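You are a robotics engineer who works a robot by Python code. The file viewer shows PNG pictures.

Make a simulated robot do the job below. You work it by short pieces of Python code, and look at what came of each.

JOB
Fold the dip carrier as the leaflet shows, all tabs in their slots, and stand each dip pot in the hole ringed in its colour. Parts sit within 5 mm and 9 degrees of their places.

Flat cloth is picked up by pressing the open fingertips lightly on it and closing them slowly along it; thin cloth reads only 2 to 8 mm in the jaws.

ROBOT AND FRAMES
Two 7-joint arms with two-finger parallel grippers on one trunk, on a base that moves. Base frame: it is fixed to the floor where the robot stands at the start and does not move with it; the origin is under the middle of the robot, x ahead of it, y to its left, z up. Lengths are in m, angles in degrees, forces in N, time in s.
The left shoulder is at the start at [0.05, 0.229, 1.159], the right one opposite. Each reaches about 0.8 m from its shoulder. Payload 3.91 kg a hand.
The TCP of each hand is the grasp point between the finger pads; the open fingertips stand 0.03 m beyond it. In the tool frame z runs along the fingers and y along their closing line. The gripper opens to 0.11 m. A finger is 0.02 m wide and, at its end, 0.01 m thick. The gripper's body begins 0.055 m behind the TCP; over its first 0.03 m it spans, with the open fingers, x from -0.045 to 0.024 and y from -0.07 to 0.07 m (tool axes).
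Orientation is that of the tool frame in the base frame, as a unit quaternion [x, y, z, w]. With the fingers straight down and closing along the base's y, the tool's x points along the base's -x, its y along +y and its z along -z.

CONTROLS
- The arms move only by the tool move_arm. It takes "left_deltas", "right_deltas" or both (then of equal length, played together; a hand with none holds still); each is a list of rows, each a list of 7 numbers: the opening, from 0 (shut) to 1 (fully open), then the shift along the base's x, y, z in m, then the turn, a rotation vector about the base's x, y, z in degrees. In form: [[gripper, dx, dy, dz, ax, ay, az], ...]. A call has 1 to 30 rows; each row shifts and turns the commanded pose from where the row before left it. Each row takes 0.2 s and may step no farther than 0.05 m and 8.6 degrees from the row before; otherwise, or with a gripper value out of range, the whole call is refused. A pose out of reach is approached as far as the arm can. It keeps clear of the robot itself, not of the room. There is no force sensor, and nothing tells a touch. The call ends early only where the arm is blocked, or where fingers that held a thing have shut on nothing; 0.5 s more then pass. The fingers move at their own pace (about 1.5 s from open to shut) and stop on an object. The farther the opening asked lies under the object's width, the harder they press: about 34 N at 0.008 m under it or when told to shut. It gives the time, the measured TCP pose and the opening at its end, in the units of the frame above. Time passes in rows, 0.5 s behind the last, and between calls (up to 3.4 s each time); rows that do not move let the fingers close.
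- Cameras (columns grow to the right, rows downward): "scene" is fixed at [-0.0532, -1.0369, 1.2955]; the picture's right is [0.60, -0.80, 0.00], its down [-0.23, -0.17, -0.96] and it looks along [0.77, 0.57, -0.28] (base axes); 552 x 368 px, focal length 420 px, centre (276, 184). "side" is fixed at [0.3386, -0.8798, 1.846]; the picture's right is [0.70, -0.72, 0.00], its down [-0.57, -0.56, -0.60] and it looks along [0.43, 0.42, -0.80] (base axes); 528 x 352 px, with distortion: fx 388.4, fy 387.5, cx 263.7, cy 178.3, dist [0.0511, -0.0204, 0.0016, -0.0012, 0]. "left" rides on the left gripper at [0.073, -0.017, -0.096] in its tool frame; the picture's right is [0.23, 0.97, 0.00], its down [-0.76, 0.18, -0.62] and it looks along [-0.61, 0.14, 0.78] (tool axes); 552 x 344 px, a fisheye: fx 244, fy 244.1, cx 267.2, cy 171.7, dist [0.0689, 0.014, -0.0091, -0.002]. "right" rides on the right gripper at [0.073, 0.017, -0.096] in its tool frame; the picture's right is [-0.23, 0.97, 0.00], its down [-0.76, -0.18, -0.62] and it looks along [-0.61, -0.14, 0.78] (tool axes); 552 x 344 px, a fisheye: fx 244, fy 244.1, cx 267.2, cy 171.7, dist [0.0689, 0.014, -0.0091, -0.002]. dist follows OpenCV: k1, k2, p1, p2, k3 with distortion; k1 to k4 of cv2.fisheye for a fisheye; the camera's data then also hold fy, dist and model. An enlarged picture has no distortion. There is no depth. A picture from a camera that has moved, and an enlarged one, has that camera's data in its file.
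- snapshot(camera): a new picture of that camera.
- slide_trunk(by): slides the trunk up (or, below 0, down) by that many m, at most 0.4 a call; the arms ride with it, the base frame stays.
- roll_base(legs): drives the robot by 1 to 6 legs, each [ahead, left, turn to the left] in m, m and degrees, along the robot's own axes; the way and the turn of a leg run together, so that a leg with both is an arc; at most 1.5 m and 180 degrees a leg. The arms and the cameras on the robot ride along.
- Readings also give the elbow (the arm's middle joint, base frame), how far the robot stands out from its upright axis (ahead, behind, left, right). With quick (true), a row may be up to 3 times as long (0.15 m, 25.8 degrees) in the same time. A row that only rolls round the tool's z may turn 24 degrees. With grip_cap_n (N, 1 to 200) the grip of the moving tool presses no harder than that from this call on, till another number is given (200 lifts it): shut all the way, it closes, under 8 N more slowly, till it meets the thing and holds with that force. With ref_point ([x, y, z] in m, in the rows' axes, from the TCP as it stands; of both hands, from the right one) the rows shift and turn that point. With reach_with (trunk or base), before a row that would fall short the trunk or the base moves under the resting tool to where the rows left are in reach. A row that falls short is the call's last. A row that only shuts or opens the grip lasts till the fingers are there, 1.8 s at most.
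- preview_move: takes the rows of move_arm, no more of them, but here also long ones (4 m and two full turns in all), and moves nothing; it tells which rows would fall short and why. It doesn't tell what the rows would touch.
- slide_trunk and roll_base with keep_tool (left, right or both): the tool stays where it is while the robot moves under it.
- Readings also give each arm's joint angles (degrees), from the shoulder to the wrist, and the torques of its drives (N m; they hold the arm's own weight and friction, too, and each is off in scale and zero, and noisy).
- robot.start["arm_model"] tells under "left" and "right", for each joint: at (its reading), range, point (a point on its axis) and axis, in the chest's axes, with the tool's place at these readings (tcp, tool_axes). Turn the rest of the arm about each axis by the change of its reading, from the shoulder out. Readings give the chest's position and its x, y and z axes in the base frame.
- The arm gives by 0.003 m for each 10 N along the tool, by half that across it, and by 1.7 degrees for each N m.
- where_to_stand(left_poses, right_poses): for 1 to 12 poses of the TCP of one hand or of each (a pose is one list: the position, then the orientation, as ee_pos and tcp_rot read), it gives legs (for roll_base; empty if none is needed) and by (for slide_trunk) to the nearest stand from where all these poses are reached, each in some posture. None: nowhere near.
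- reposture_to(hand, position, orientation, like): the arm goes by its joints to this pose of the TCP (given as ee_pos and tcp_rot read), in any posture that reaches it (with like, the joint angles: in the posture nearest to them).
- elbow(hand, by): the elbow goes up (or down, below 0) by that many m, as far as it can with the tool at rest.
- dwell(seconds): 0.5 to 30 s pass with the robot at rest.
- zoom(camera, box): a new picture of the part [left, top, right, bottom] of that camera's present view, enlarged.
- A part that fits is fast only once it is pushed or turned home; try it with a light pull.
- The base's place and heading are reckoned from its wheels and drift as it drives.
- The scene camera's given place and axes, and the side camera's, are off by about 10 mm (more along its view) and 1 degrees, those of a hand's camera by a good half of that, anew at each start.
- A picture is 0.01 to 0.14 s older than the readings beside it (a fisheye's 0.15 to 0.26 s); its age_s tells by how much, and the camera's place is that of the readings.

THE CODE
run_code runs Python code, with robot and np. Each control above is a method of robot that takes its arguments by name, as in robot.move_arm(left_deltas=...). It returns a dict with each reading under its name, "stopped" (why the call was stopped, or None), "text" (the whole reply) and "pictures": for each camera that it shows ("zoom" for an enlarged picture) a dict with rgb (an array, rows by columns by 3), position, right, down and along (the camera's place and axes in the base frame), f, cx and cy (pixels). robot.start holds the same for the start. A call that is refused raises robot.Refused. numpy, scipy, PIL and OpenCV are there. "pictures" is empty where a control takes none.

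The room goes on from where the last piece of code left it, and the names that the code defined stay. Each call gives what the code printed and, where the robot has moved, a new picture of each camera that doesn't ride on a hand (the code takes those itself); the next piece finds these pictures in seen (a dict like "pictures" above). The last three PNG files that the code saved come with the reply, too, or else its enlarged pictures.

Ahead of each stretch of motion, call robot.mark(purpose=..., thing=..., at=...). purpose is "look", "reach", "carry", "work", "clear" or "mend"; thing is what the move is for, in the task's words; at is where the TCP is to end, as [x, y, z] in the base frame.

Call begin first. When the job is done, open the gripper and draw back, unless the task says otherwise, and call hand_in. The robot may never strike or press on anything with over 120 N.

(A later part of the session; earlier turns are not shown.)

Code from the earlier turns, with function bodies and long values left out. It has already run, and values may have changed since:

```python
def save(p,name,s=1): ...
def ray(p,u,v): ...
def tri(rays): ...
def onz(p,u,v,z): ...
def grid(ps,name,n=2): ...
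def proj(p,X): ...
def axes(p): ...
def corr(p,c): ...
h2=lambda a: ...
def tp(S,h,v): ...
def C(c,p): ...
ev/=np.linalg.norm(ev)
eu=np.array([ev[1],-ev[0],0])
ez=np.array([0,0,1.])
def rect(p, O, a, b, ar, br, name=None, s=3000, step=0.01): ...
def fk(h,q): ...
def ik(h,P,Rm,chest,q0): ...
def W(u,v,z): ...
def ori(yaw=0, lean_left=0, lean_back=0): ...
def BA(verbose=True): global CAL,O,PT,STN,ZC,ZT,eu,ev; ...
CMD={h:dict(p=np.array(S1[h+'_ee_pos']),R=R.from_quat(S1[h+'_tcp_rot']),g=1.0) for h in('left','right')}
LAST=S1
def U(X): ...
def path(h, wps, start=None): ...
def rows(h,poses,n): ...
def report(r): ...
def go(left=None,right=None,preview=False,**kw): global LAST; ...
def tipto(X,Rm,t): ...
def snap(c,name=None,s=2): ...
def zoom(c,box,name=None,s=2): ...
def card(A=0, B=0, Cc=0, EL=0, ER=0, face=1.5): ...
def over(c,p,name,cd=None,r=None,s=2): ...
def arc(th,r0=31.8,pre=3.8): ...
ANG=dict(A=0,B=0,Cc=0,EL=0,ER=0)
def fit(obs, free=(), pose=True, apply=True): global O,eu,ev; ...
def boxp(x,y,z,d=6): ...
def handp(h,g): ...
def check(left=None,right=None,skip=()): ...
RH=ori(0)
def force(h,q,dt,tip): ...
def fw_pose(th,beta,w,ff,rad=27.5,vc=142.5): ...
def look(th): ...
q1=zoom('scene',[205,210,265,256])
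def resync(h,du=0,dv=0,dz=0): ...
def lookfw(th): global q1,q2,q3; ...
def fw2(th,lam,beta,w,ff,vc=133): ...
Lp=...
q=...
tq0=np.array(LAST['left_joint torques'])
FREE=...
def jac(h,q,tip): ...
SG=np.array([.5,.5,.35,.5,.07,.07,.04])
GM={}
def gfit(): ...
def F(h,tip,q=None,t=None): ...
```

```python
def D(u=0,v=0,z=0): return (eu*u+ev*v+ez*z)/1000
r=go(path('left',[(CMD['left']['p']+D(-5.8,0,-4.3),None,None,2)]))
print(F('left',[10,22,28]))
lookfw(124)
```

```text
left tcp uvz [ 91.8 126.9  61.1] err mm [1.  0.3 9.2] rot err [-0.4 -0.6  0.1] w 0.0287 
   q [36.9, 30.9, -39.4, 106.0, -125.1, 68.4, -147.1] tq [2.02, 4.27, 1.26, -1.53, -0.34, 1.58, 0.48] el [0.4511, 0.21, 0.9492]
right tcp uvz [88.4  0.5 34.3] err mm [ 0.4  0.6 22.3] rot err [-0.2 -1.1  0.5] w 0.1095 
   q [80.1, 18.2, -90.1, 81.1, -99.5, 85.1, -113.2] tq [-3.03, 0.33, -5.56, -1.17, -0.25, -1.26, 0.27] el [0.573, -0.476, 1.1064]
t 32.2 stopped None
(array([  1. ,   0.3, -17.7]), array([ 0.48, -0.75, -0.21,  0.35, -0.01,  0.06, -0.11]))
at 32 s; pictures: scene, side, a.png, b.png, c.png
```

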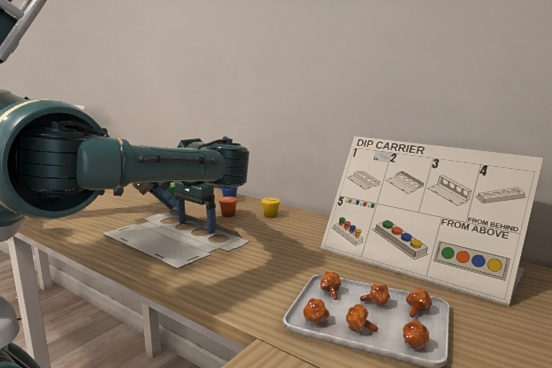

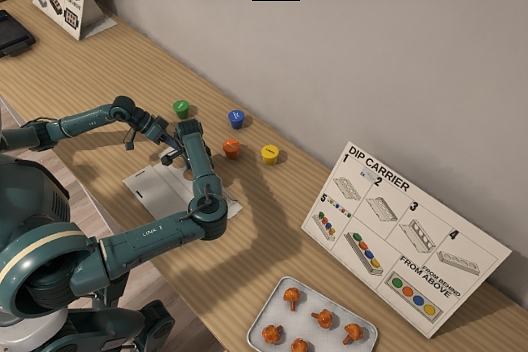

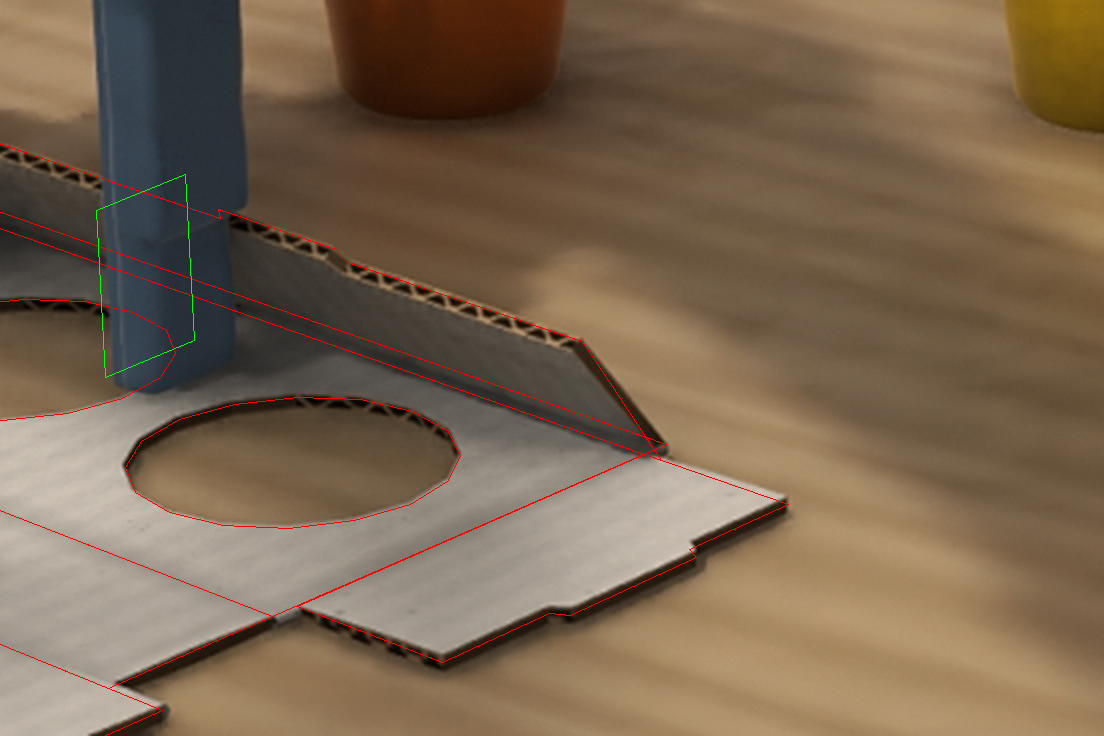

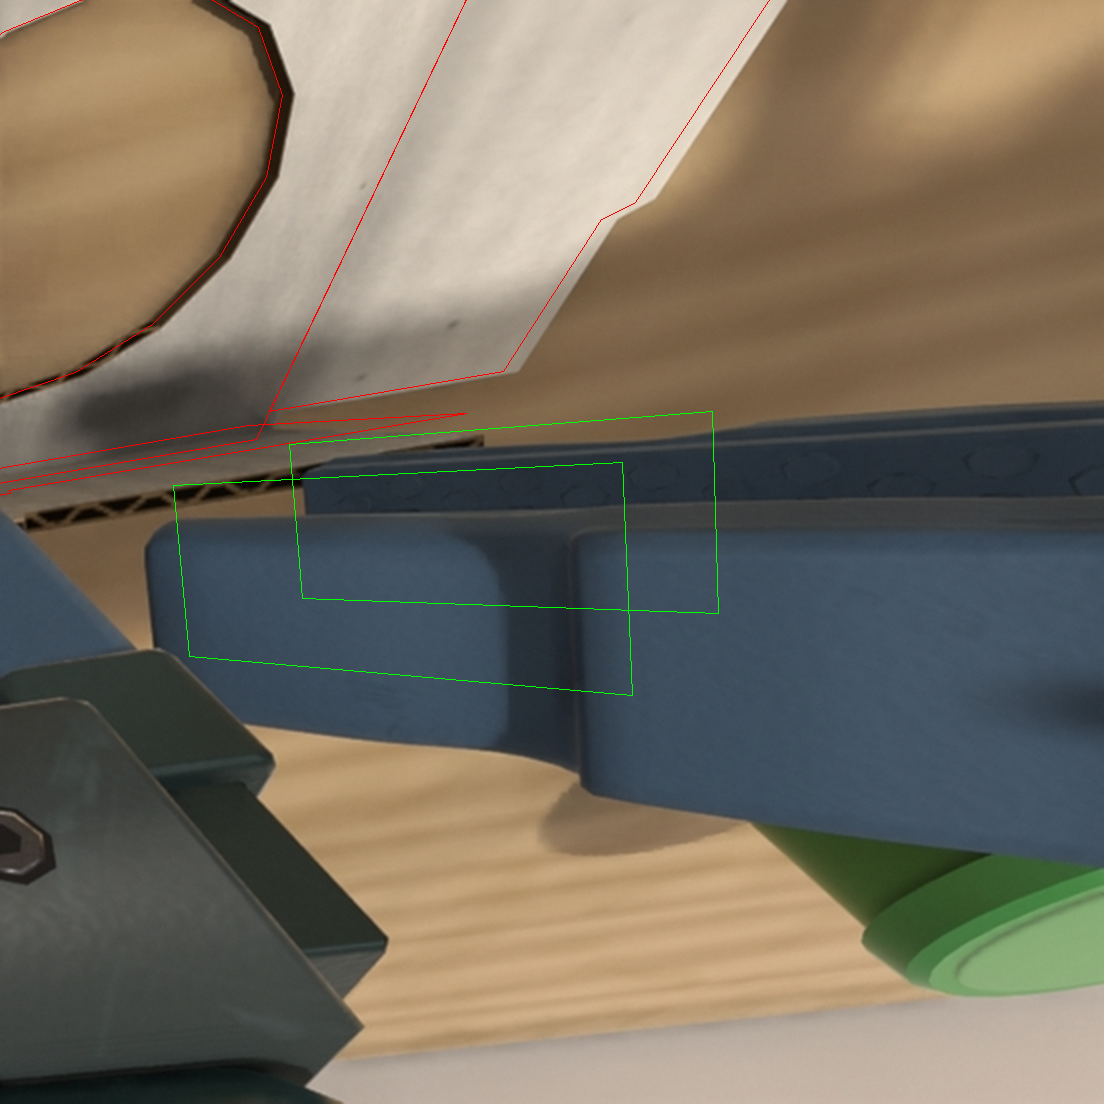

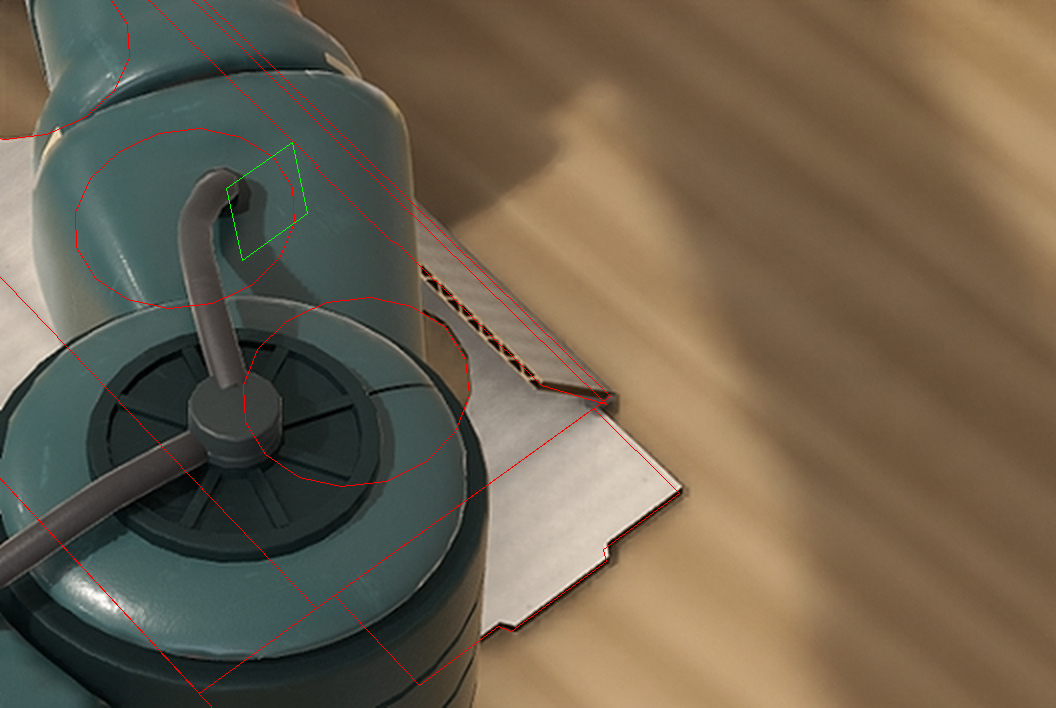

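```python
fit([('scene',q1,'front',1,1,(574,349)),('side',q3,'front',1,1,(534,388))],free=('Cc',),pose=False)
p=CMD['left']['p']
r=go(path('left',[(p+D(7,0,9),None,None,1),(p+D(17,0,15),None,None,1),(p+D(27,0,15),None,None,1),(p+D(35,0,9),None,None,1)]))
print(F('left',[10,22,28]))
lookfw(90)
```

```text
shift [-0.0003  0.0007  0.0005] {'Cc': 127.1} res [1.3 0.6 1.5 1.4]
[ 0.6358 -0.2119  0.8622] -3.672133786740319
left tcp uvz [127.4 128.   65.2] err mm [1.6 1.4 4.3] rot err [-0.4  0.1  0.2] w 0.0296 
   q [41.9, 27.9, -40.1, 97.3, -122.6, 68.3, -150.9] tq [6.49, 2.78, 3.86, 2.6, 0.19, 0.75, 0.32] el [0.4726, 0.1927, 0.9575]
right tcp uvz [88.5  0.6 34.3] err mm [ 0.5  0.6 22.3] rot err [-0.  -0.9  0.5] w 0.1095 
   q [80.1, 18.2, -90.1, 81.2, -99.4, 85.2, -113.1] tq [-2.82, -0.27, -5.46, -1.86, -0.62, -1.42, 0.2] el [0.5741, -0.4768, 1.106]
t 33.3 stopped None
(array([-2.9,  0.9, -7.1]), array([ 0.83, -0.79, -0.14, -0.4 , -0.03,  0.03,  0.05]))
at 33 s; pictures: scene, side, a.png, b.png, c.png
```

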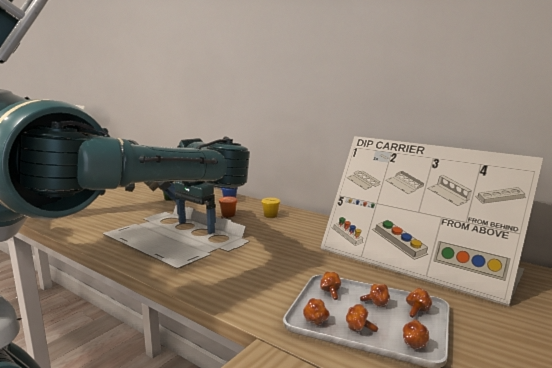

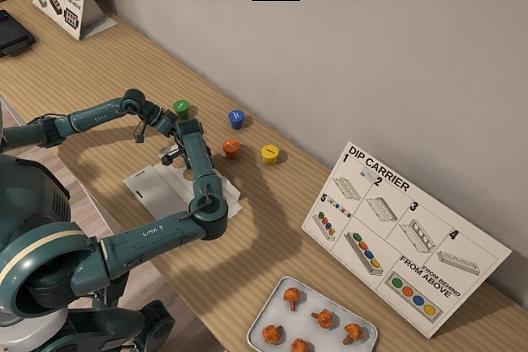

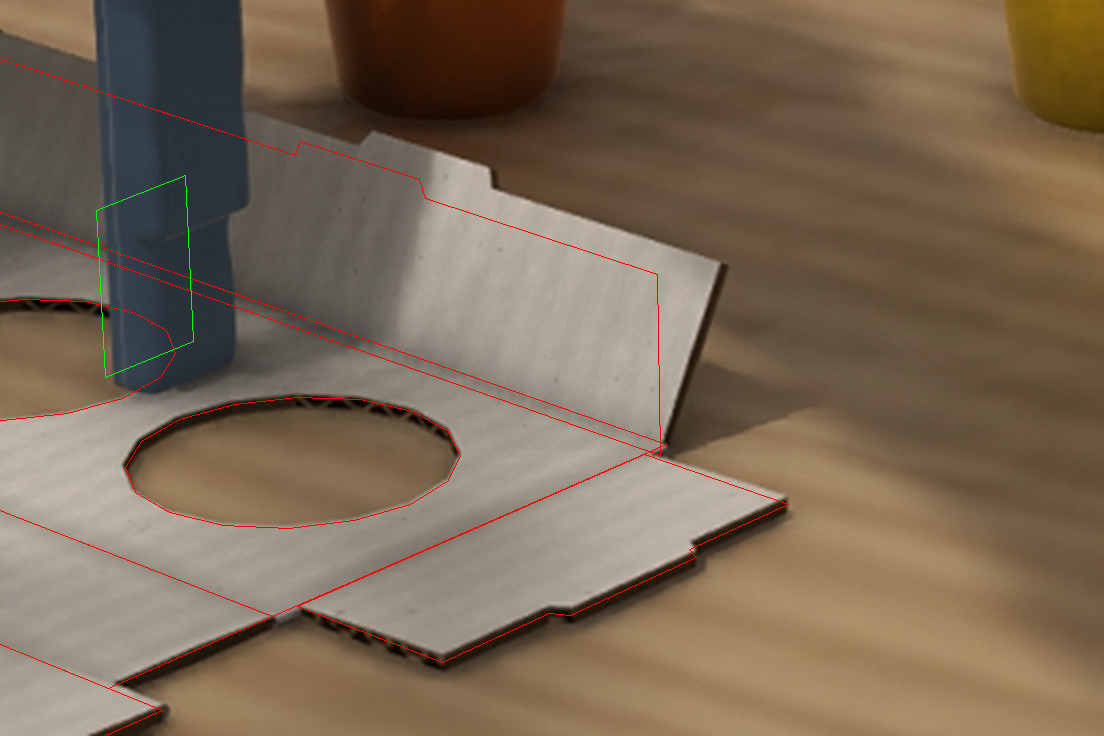

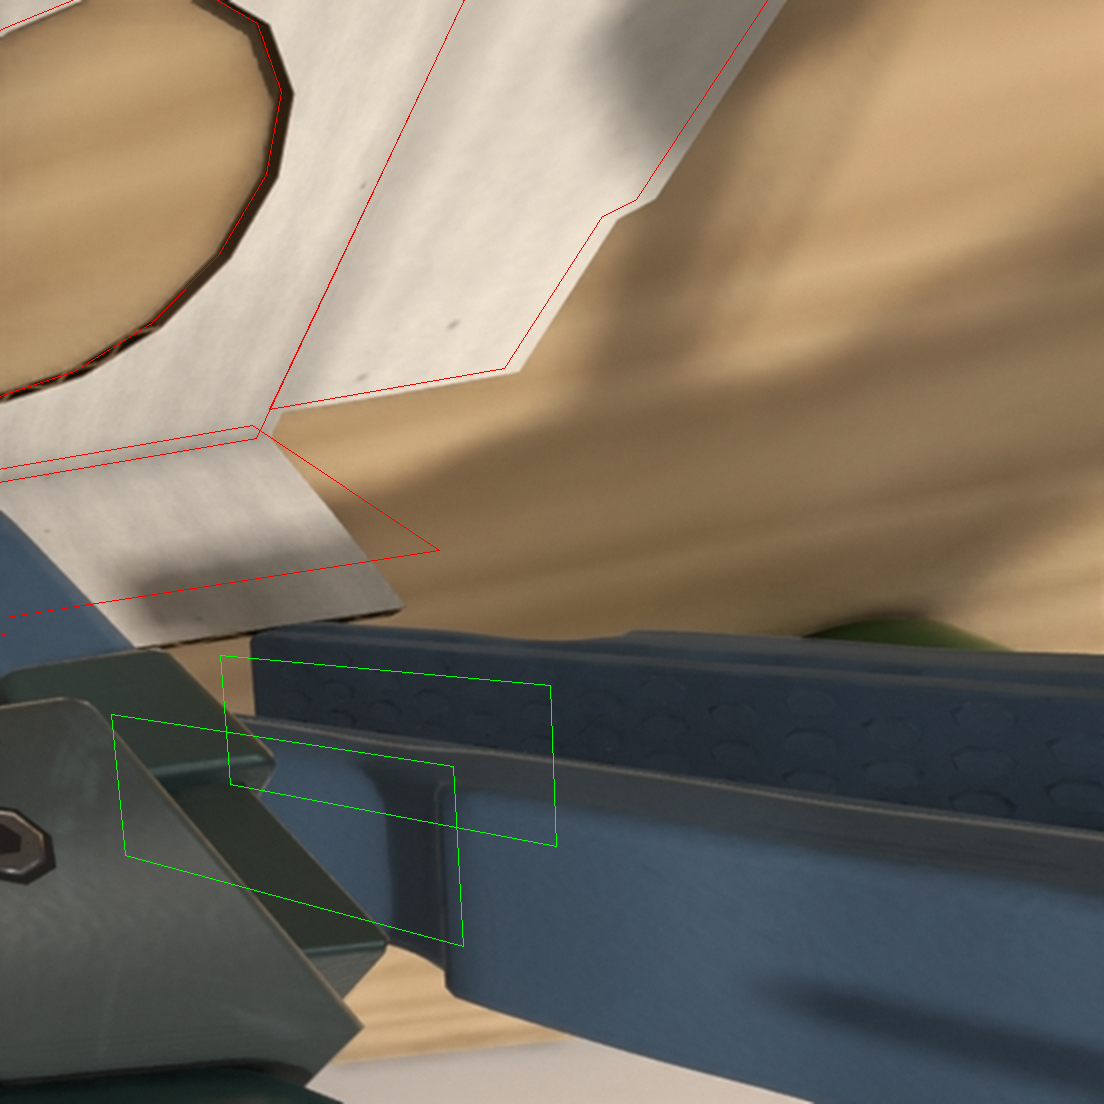

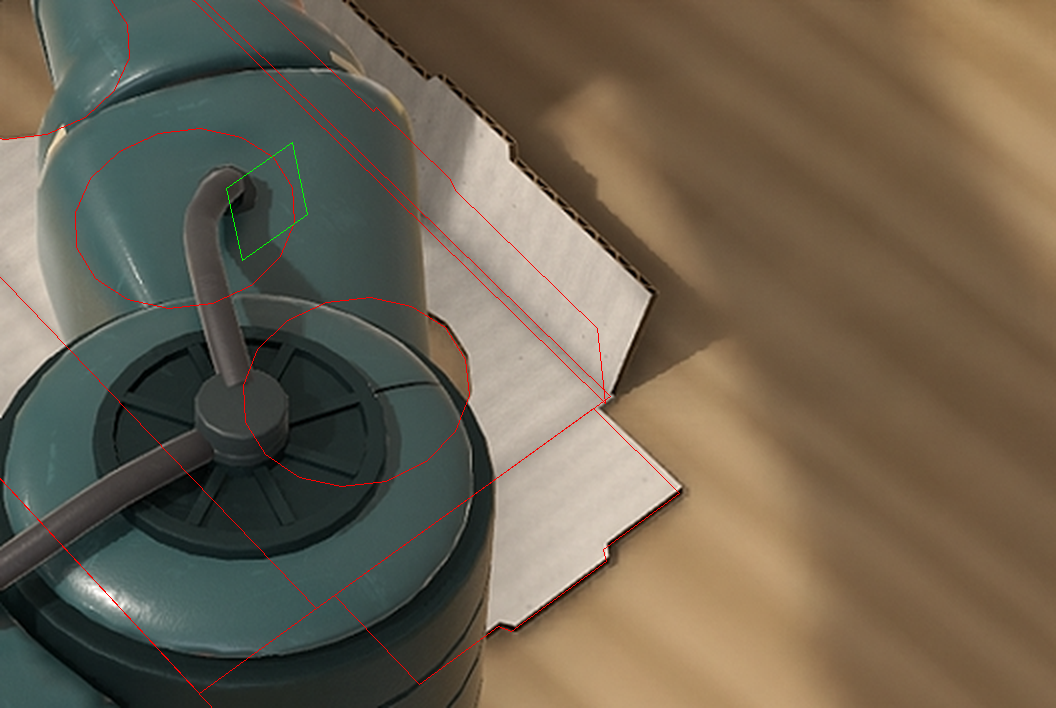

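```python
fit([('scene',q1,'front',1,1,(720,263)),('side',q3,'front',1,1,(651,293))],free=('Cc',),pose=False)
p=CMD['left']['p']
robot.mark(purpose='clear',thing='dip carrier, long flap',at=list(p+D(6,0,11)))
r=go(path('left',[(p+D(6,0,11),None,None,2)]))
print(F('left',[10,22,28]))
lookfw(62)
```

```text
shift [0.0004 0.0007 0.0025] {'Cc': 61.4} res [ 1.2  1.4 -0.8  3.2]
[ 0.6358 -0.2119  0.8622] -3.66960684103757
left tcp uvz [132.  128.2  65.7] err mm [ 0.2  1.6 -6.2] rot err [ 0.2  1.1 -0.1] w 0.0298 
   q [43.4, 27.2, -40.6, 95.3, -121.9, 69.3, -151.3] tq [11.98, 1.06, 6.51, 3.73, 0.03, -0.77, 0.23] el [0.4819, 0.1892, 0.9678]
right tcp uvz [88.5  0.5 34.3] err mm [ 0.5  0.6 22.3] rot err [-0.  -0.8  0.5] w 0.1095 
   q [80.1, 18.2, -90.1, 81.2, -99.4, 85.3, -113.1] tq [-2.72, -0.78, -5.82, -1.65, -0.68, -1.43, 0.22] el [0.5741, -0.4768, 1.106]
t 34.6 stopped None
(array([ 0.6, -0.4, -0.1]), array([ 0.04, -0.39,  0.01,  0.2 , -0.03,  0.01,  0.03]))
at 35 s; pictures: scene, side, a.png, b.png, c.png
```

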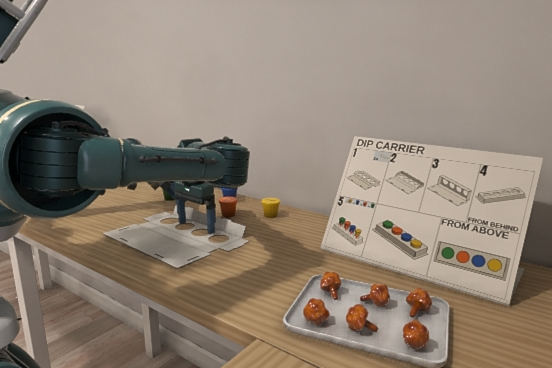

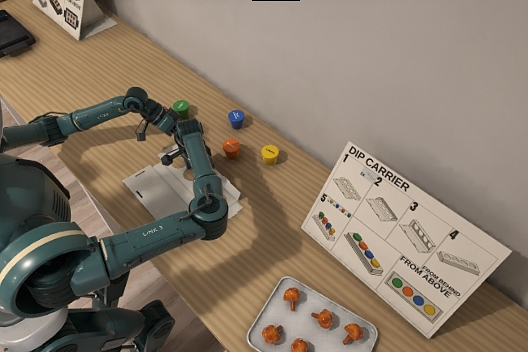

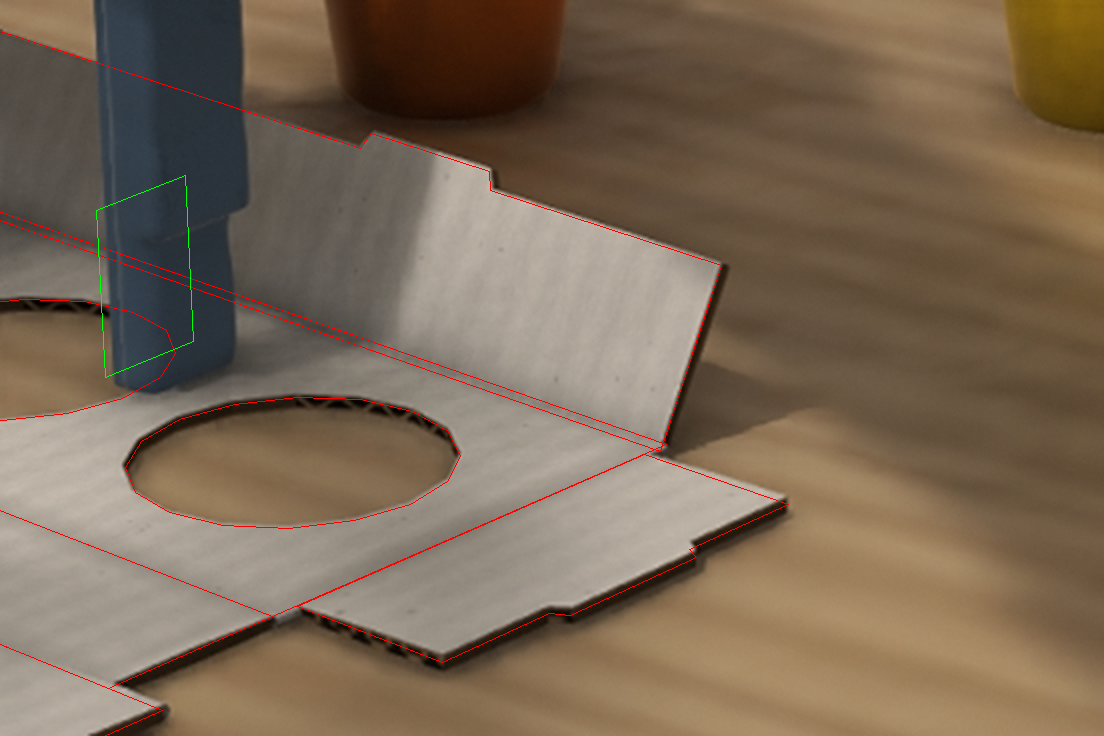

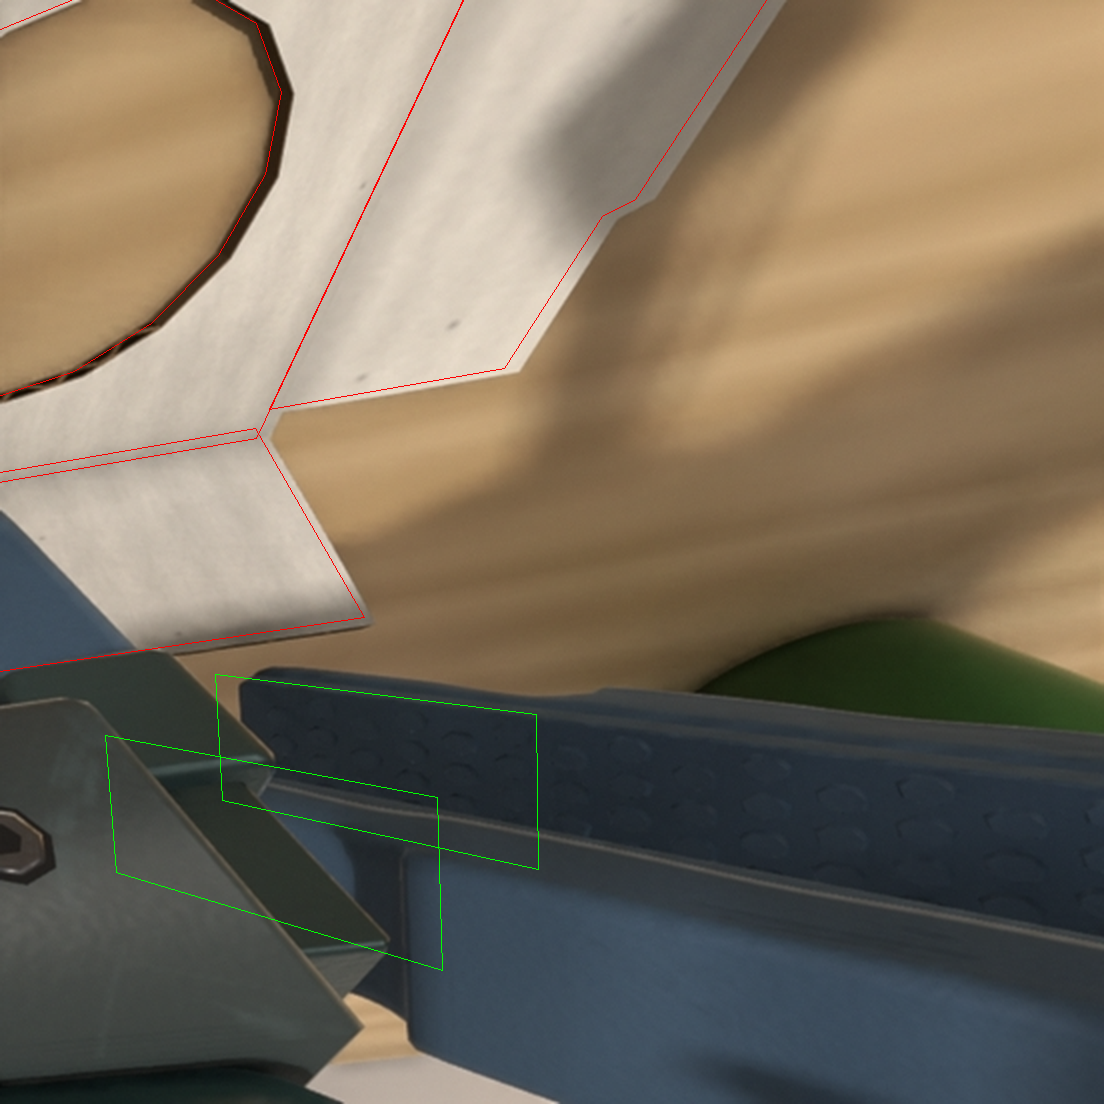

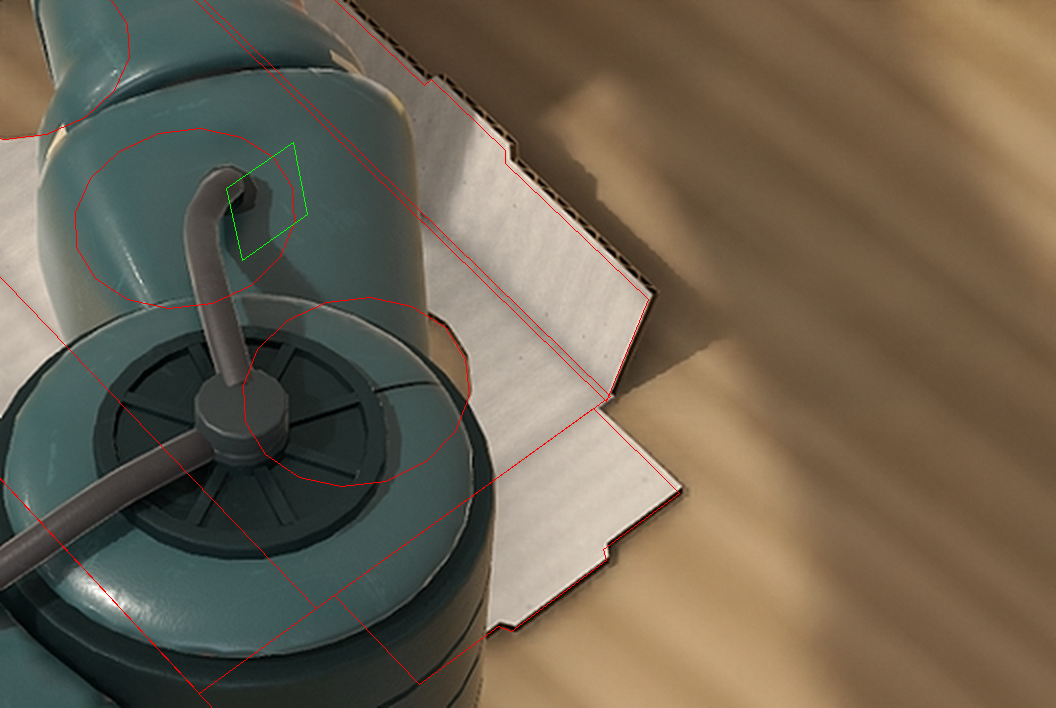

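```python
FREE['left'].append((LAST['left_joint angles'],LAST['left_joint torques']))
def gfit():
    for h in FREE:
        A=np.vstack([np.c_[jac(h,q,[0,0,0])[:,:3,2],np.eye(7)]/SG[:,None] for q,t in FREE[h]]+[np.diag(1/np.array([8,5,.7,1,1,1,1,.3,.3,.3]))])
        b=np.r_[np.concatenate([np.array(t)/SG for q,t in FREE[h]]),18/8,15/5,4.6/.7,np.zeros(7)]
        GM[h]=np.linalg.lstsq(A,b,rcond=None)[0]
gfit()
resync('left',0,0,1)
RF=ori(0,38,0)
def fc(u,z,v=132): return (tipto(W(u,v,z),RF,[10,23,29]),RF,30/110,1)
Lp=path('left',[fc(146,24)[:3]+(5,),fc(141,20),fc(140,20),fc(139,20.5),fc(132,23.5),fc(125,25),fc(119.5,25)])
Rp=path('right',[(W(88,0,37),RH,1,2),(W(58,-8,37),RH,1,2),(W(58,-8,15),RH,1,3)])
check(Lp,Rp[:4]);go(Lp,Rp,preview=True)
robot.mark(purpose='work',thing='dip carrier, long flap',at=list(Lp[-1][0]))
r=go(Lp,Rp)
print(F('left',[10,22,26]),F('right',[0,0,30]),U(tp(LAST,'left',[.01,.023,.029])))
lookfw(90)
```

```text
hands | L finger z, body z, pots | R finger z, body z, pots
[[34 39 51 67 77 74 74 73 69 63 59]
 [26 24 23 22 22 18 18 18 21 23 23]
 [66 65 65 65 65 61 61 61 64 66 66]
 [68 61 54 48 42 42 42 43 49 53 57]
 [-5  7  7  7  7  7  7  7  7  7  7]
 [80 92 92 92 92 92 92 92 92 92 92]
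 [66 73 85 98 98 98 98 98 98 98 98]]
11 every row is in reach
left tcp uvz [132.1 132.6  63.2] err mm [2.6 0.9 1.2] rot err [ 0.3 -0.3  0.1] w 0.0295 
   q [53.3, 19.8, -38.8, 71.7, -102.5, 89.3, -150.3] tq [11.19, 1.04, 5.18, 4.49, 0.56, 0.65, 0.38] el [0.5219, 0.1536, 0.997]
right tcp uvz [58.8 -8.3 34.4] err mm [ 0.8 -0.3 19.4] rot err [-0.1 -0.2 -0.1] w 0.1097 
   q [79.7, 22.0, -90.4, 89.9, -99.6, 85.8, -107.7] tq [0.6, -1.74, -3.42, -1.09, -0.71, -1.61, -0.03] el [0.5687, -0.4939, 1.1059]
t 37.3 stopped None
(array([-4.6,  0.9, -1.5]), array([ 0.78, -0.25, -0.39, -0.68,  0.01,  0.02, -0.04])) (array([  4.8,   6. , -35.4]), array([ 0.07,  0.29, -0.02, -0.09,  0.01, -0.01, -0.01])) [122.2723 133.0575  26.1568]
at 37 s; pictures: scene, side, a.png, b.png, c.png
```

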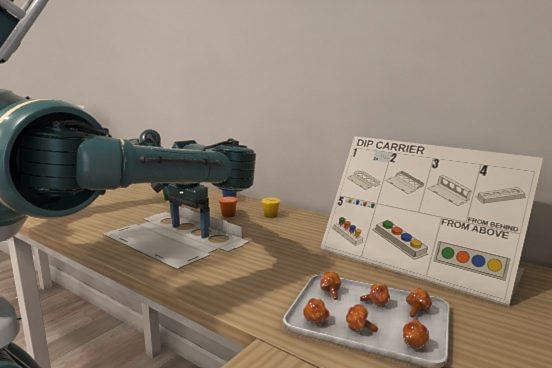

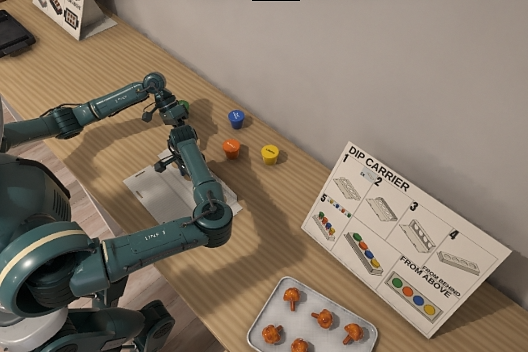

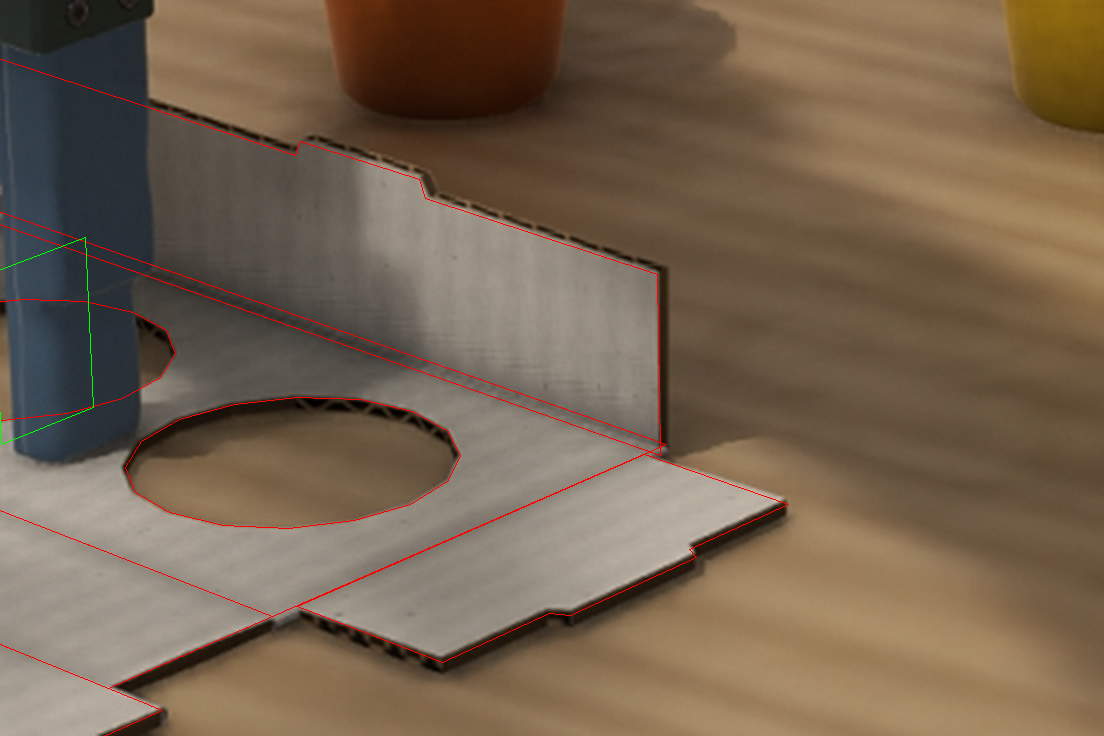

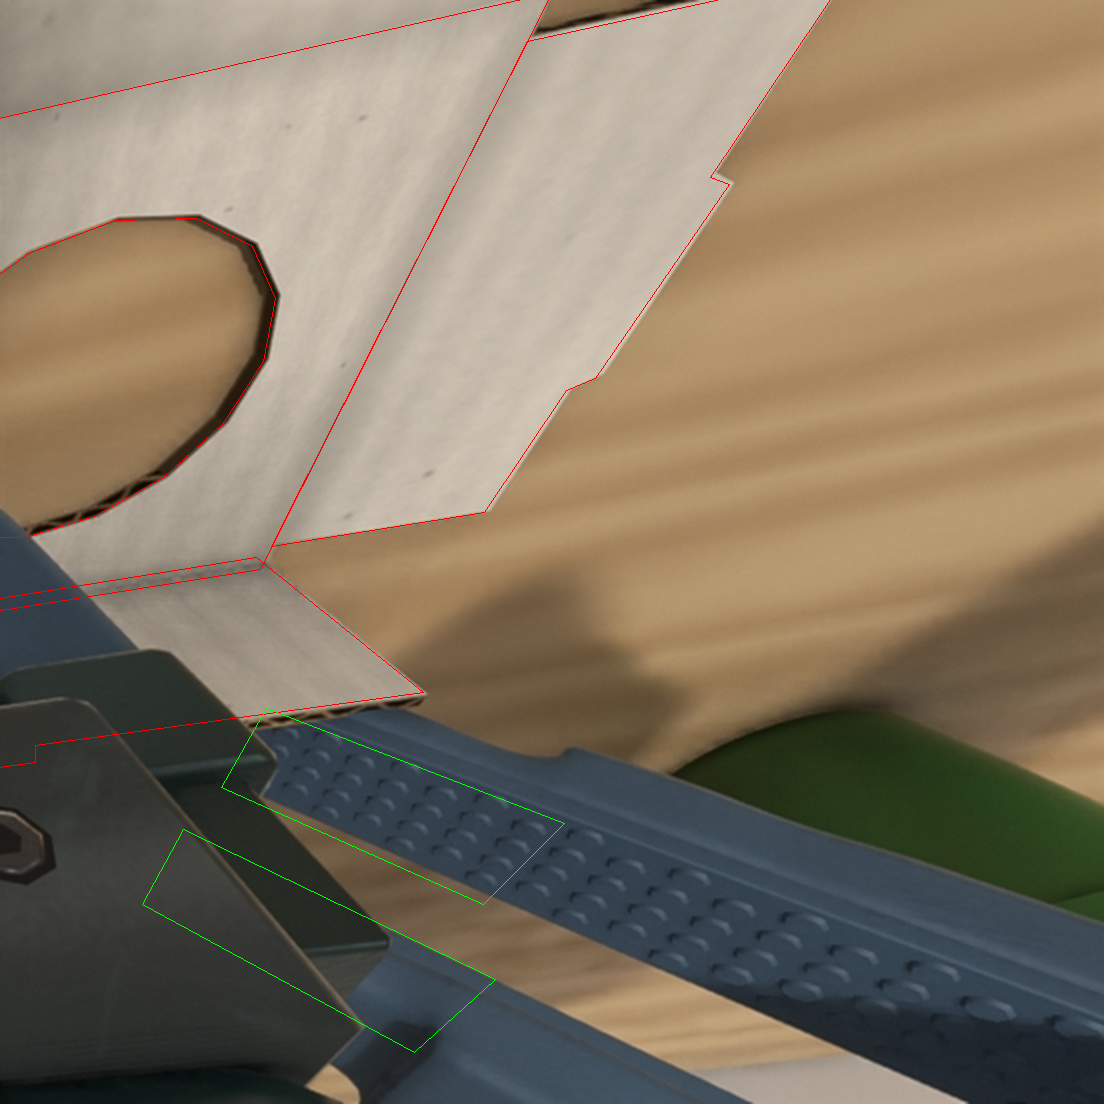

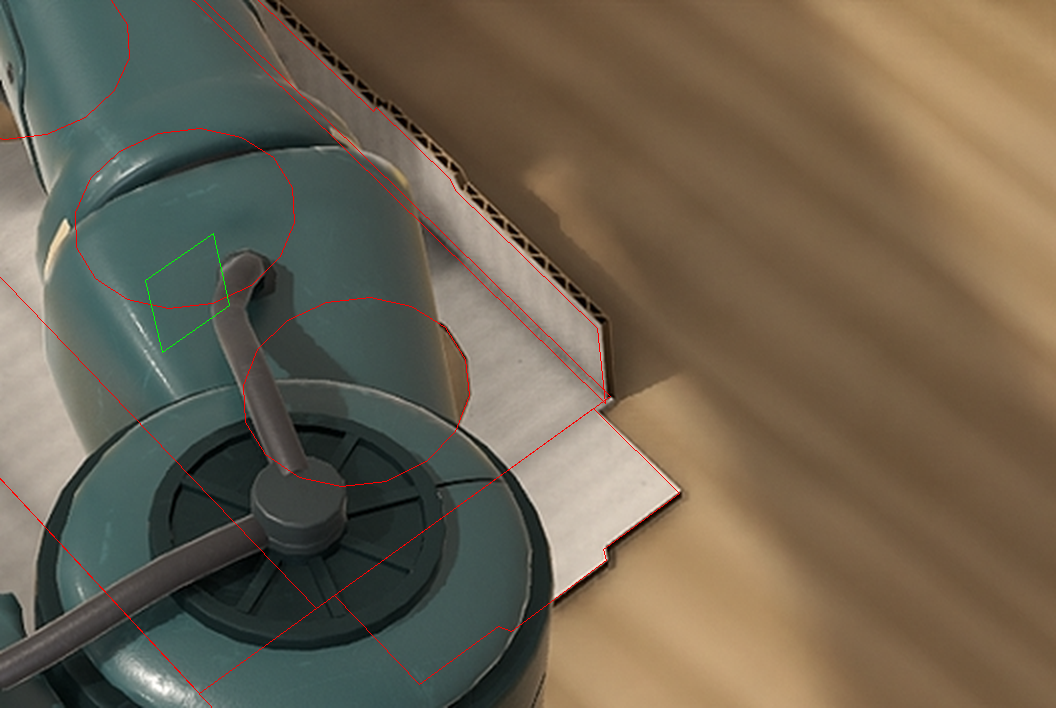

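```python
def fca(th,eu_,ez_,rad=25):
    t=np.radians(th);return fc(121+rad*np.cos(t)+1.3*np.sin(t)-eu_,1.5+rad*np.sin(t)-1.3*np.cos(t)-ez_)
Lp=path('left',[fca(104,4,3),fca(120,5.5,6),fca(135,5,9),fca(150,4,11)])
check(Lp,[(W(58,-8,33),RH,1)])
r=go(Lp)
def mom():
    f=F('left',[10,23,29])[0];x=U(tp(LAST,'left',[.01,.023,.029]));print('F',f,'at',np.round(x,1),'M',((x[0]-121)*f[2]-(x[2]-1.5)*f[0])/1000)
mom();lookfw(150)
```

```text
hands | L finger z, body z, pots | R finger z, body z, pots
[[52 46 42 40]
 [21 16  9  2]
 [64 59 52 45]
 [61 65 66 67]
 [ 3  3  3  3]
 [88 88 88 88]
 [96 96 96 96]]
left tcp uvz [107.  134.1  46.7] err mm [1.  2.4 5.6] rot err [ 0.  -0.4  0.2] w 0.0288 
   q [48.7, 22.6, -38.9, 78.5, -102.3, 87.8, -148.3] tq [6.62, 1.92, 2.95, 1.65, -0.57, 0.45, 0.26] el [0.5026, 0.17, 0.9804]
right tcp uvz [58.7 -8.3 34.4] err mm [ 0.7 -0.3 19.4] rot err [-0.  -0.5  0. ] w 0.1097 
   q [79.7, 22.0, -90.4, 89.9, -99.7, 85.7, -107.7] tq [0.72, -1.76, -3.58, -0.28, -0.41, -1.26, 0.0] el [0.5687, -0.4939, 1.1059]
t 38.6 stopped None
F [ -1.4  -0.4 -11.4] at [ 97.2 134.4   9.6] M 0.2827036675353195
at 39 s; pictures: scene, side, a.png, b.png, c.png
```

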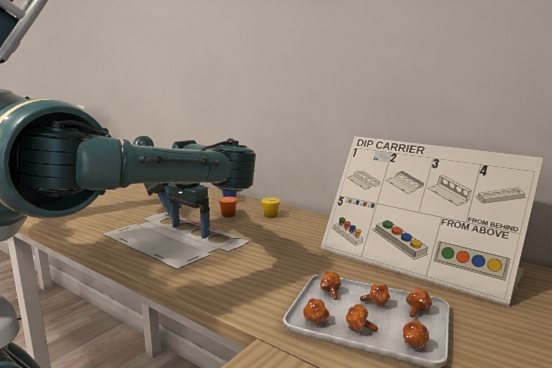

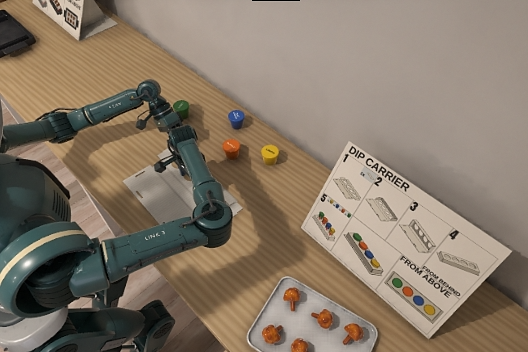

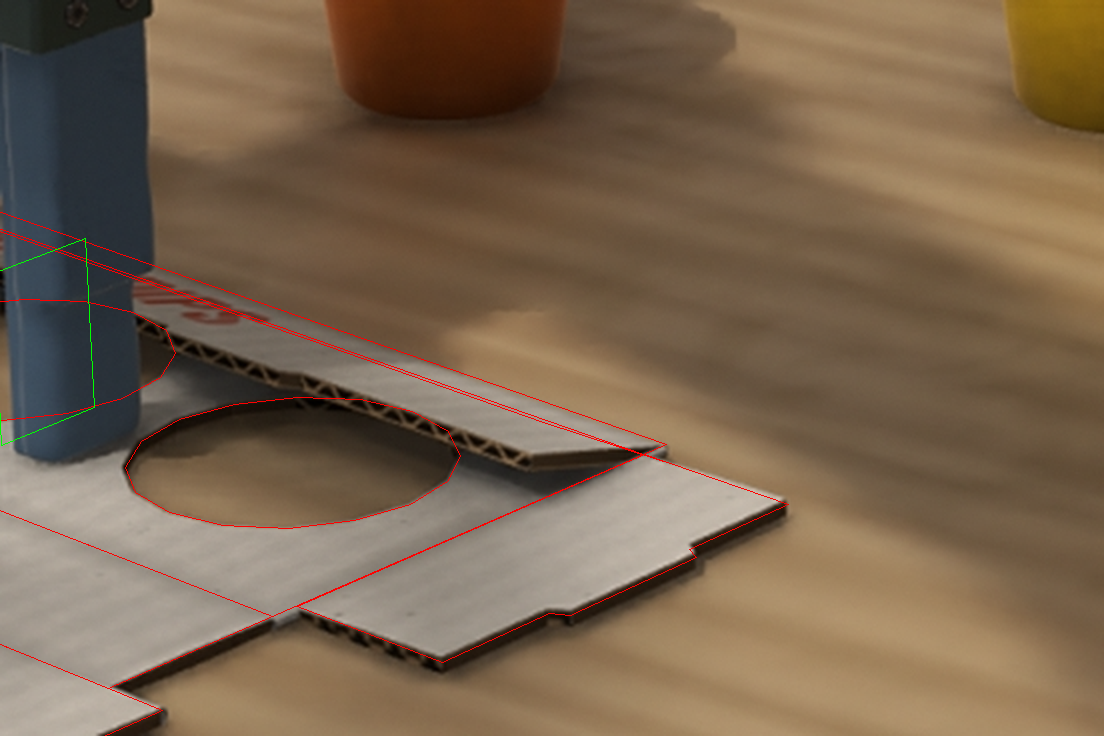

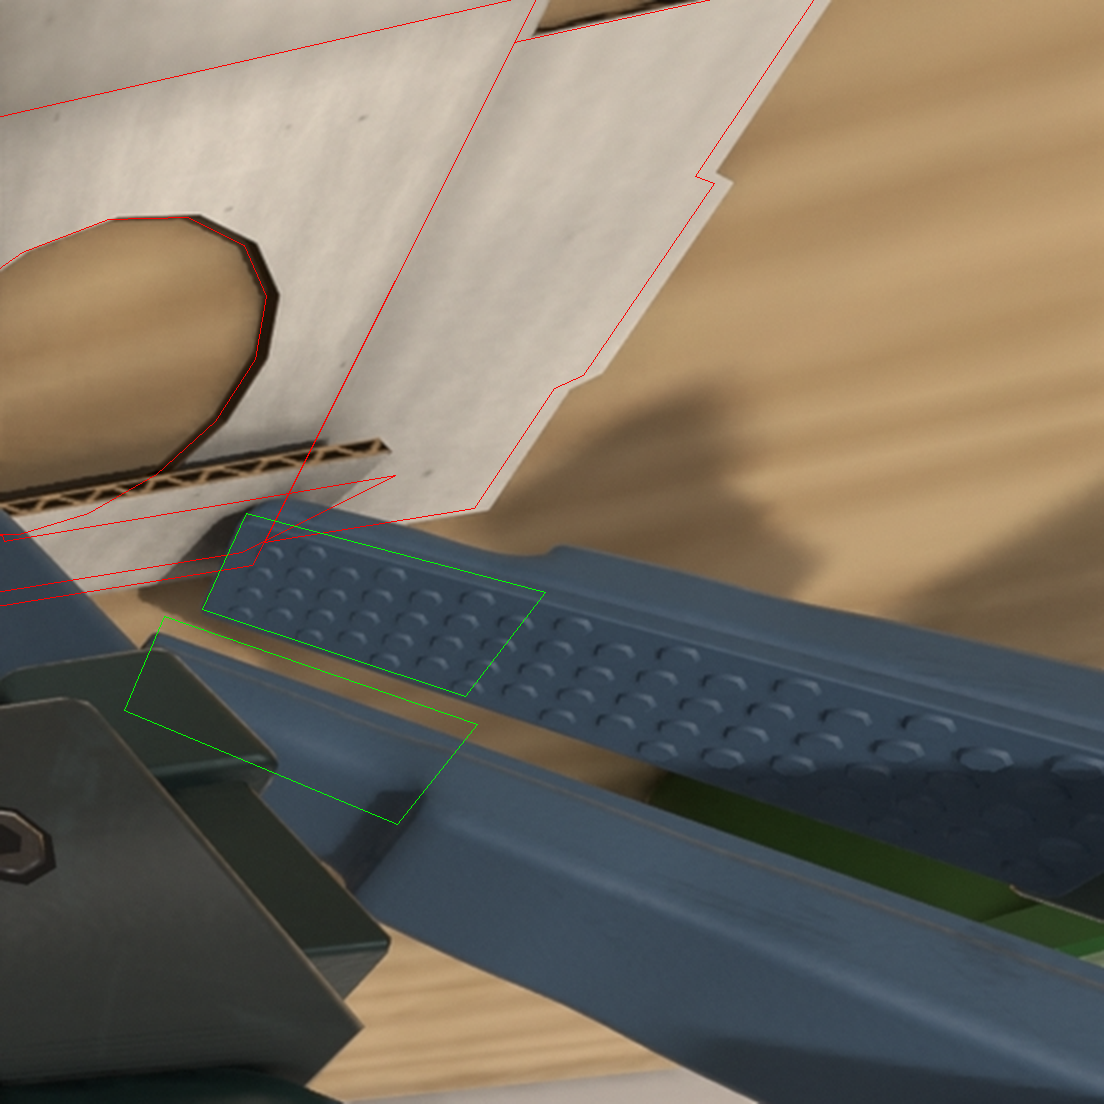

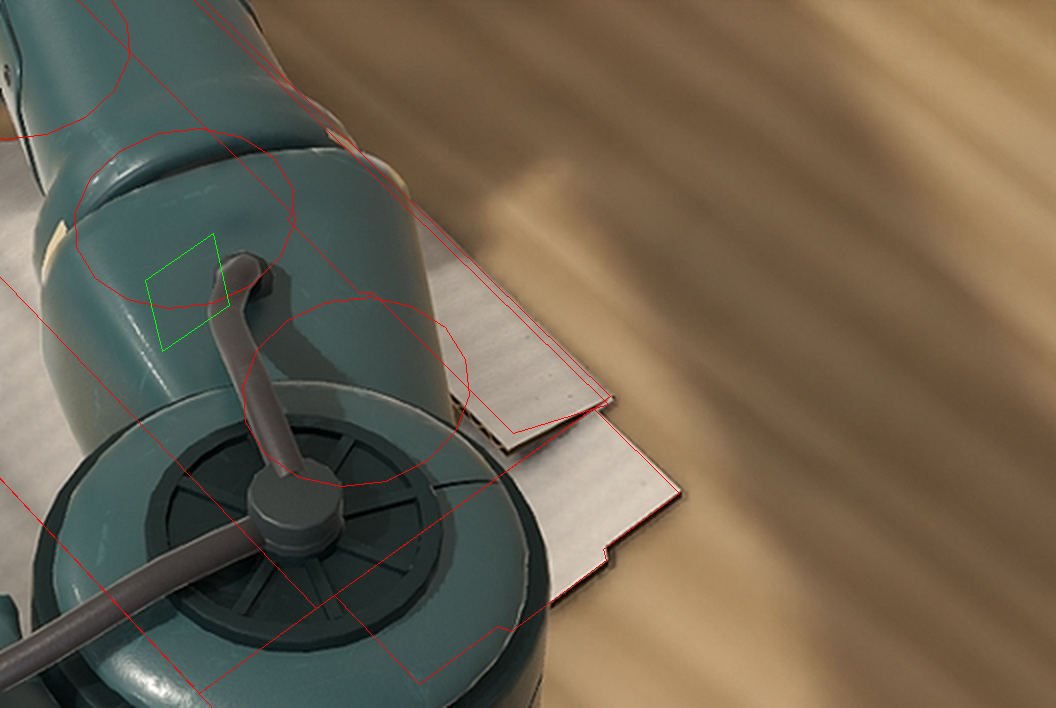

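```python
fit([('scene',q1,'front',1,-1,(532,456)),('side',q3,'front',1,-1,(509,447))],free=('Cc',),pose=False)
Lp=path('left',[fca(135,2,3),fca(110,0,0),fc(126,27),fc(137,27)])
robot.mark(purpose='clear',thing='dip carrier, long flap',at=list(Lp[-1][0]))
r=go(Lp);mom();lookfw(90)
```

```text
shift [-0.0001  0.0004  0.0004] {'Cc': 165.2} res [ 1.3 -0.5 -0.5  1.4]
[ 0.6358 -0.2119  0.8622] -3.669224658607103
left tcp uvz [147.9 132.9  64.7] err mm [0.9 1.2 0.7] rot err [0.3 0.1 0.1] w 0.0299 
   q [56.0, 17.4, -38.6, 65.4, -103.0, 90.0, -153.0] tq [14.37, 1.02, 6.1, 4.22, 0.41, -0.2, 0.33] el [0.5308, 0.1399, 1.0058]
right tcp uvz [58.8 -8.3 34.4] err mm [ 0.8 -0.3 19.4] rot err [-0.  -0.3  0. ] w 0.1097 
   q [79.8, 22.0, -90.3, 90.0, -99.6, 85.9, -107.7] tq [0.44, -1.14, -3.6, -0.93, -0.62, -1.55, 0.0] el [0.5664, -0.4941, 1.1055]
t 40.8 stopped None
F [-0.6  0.9  0.9] at [137.9 133.4  27.7] M 0.03089828711144134
at 41 s; pictures: scene, side, a.png, b.png, c.png
```

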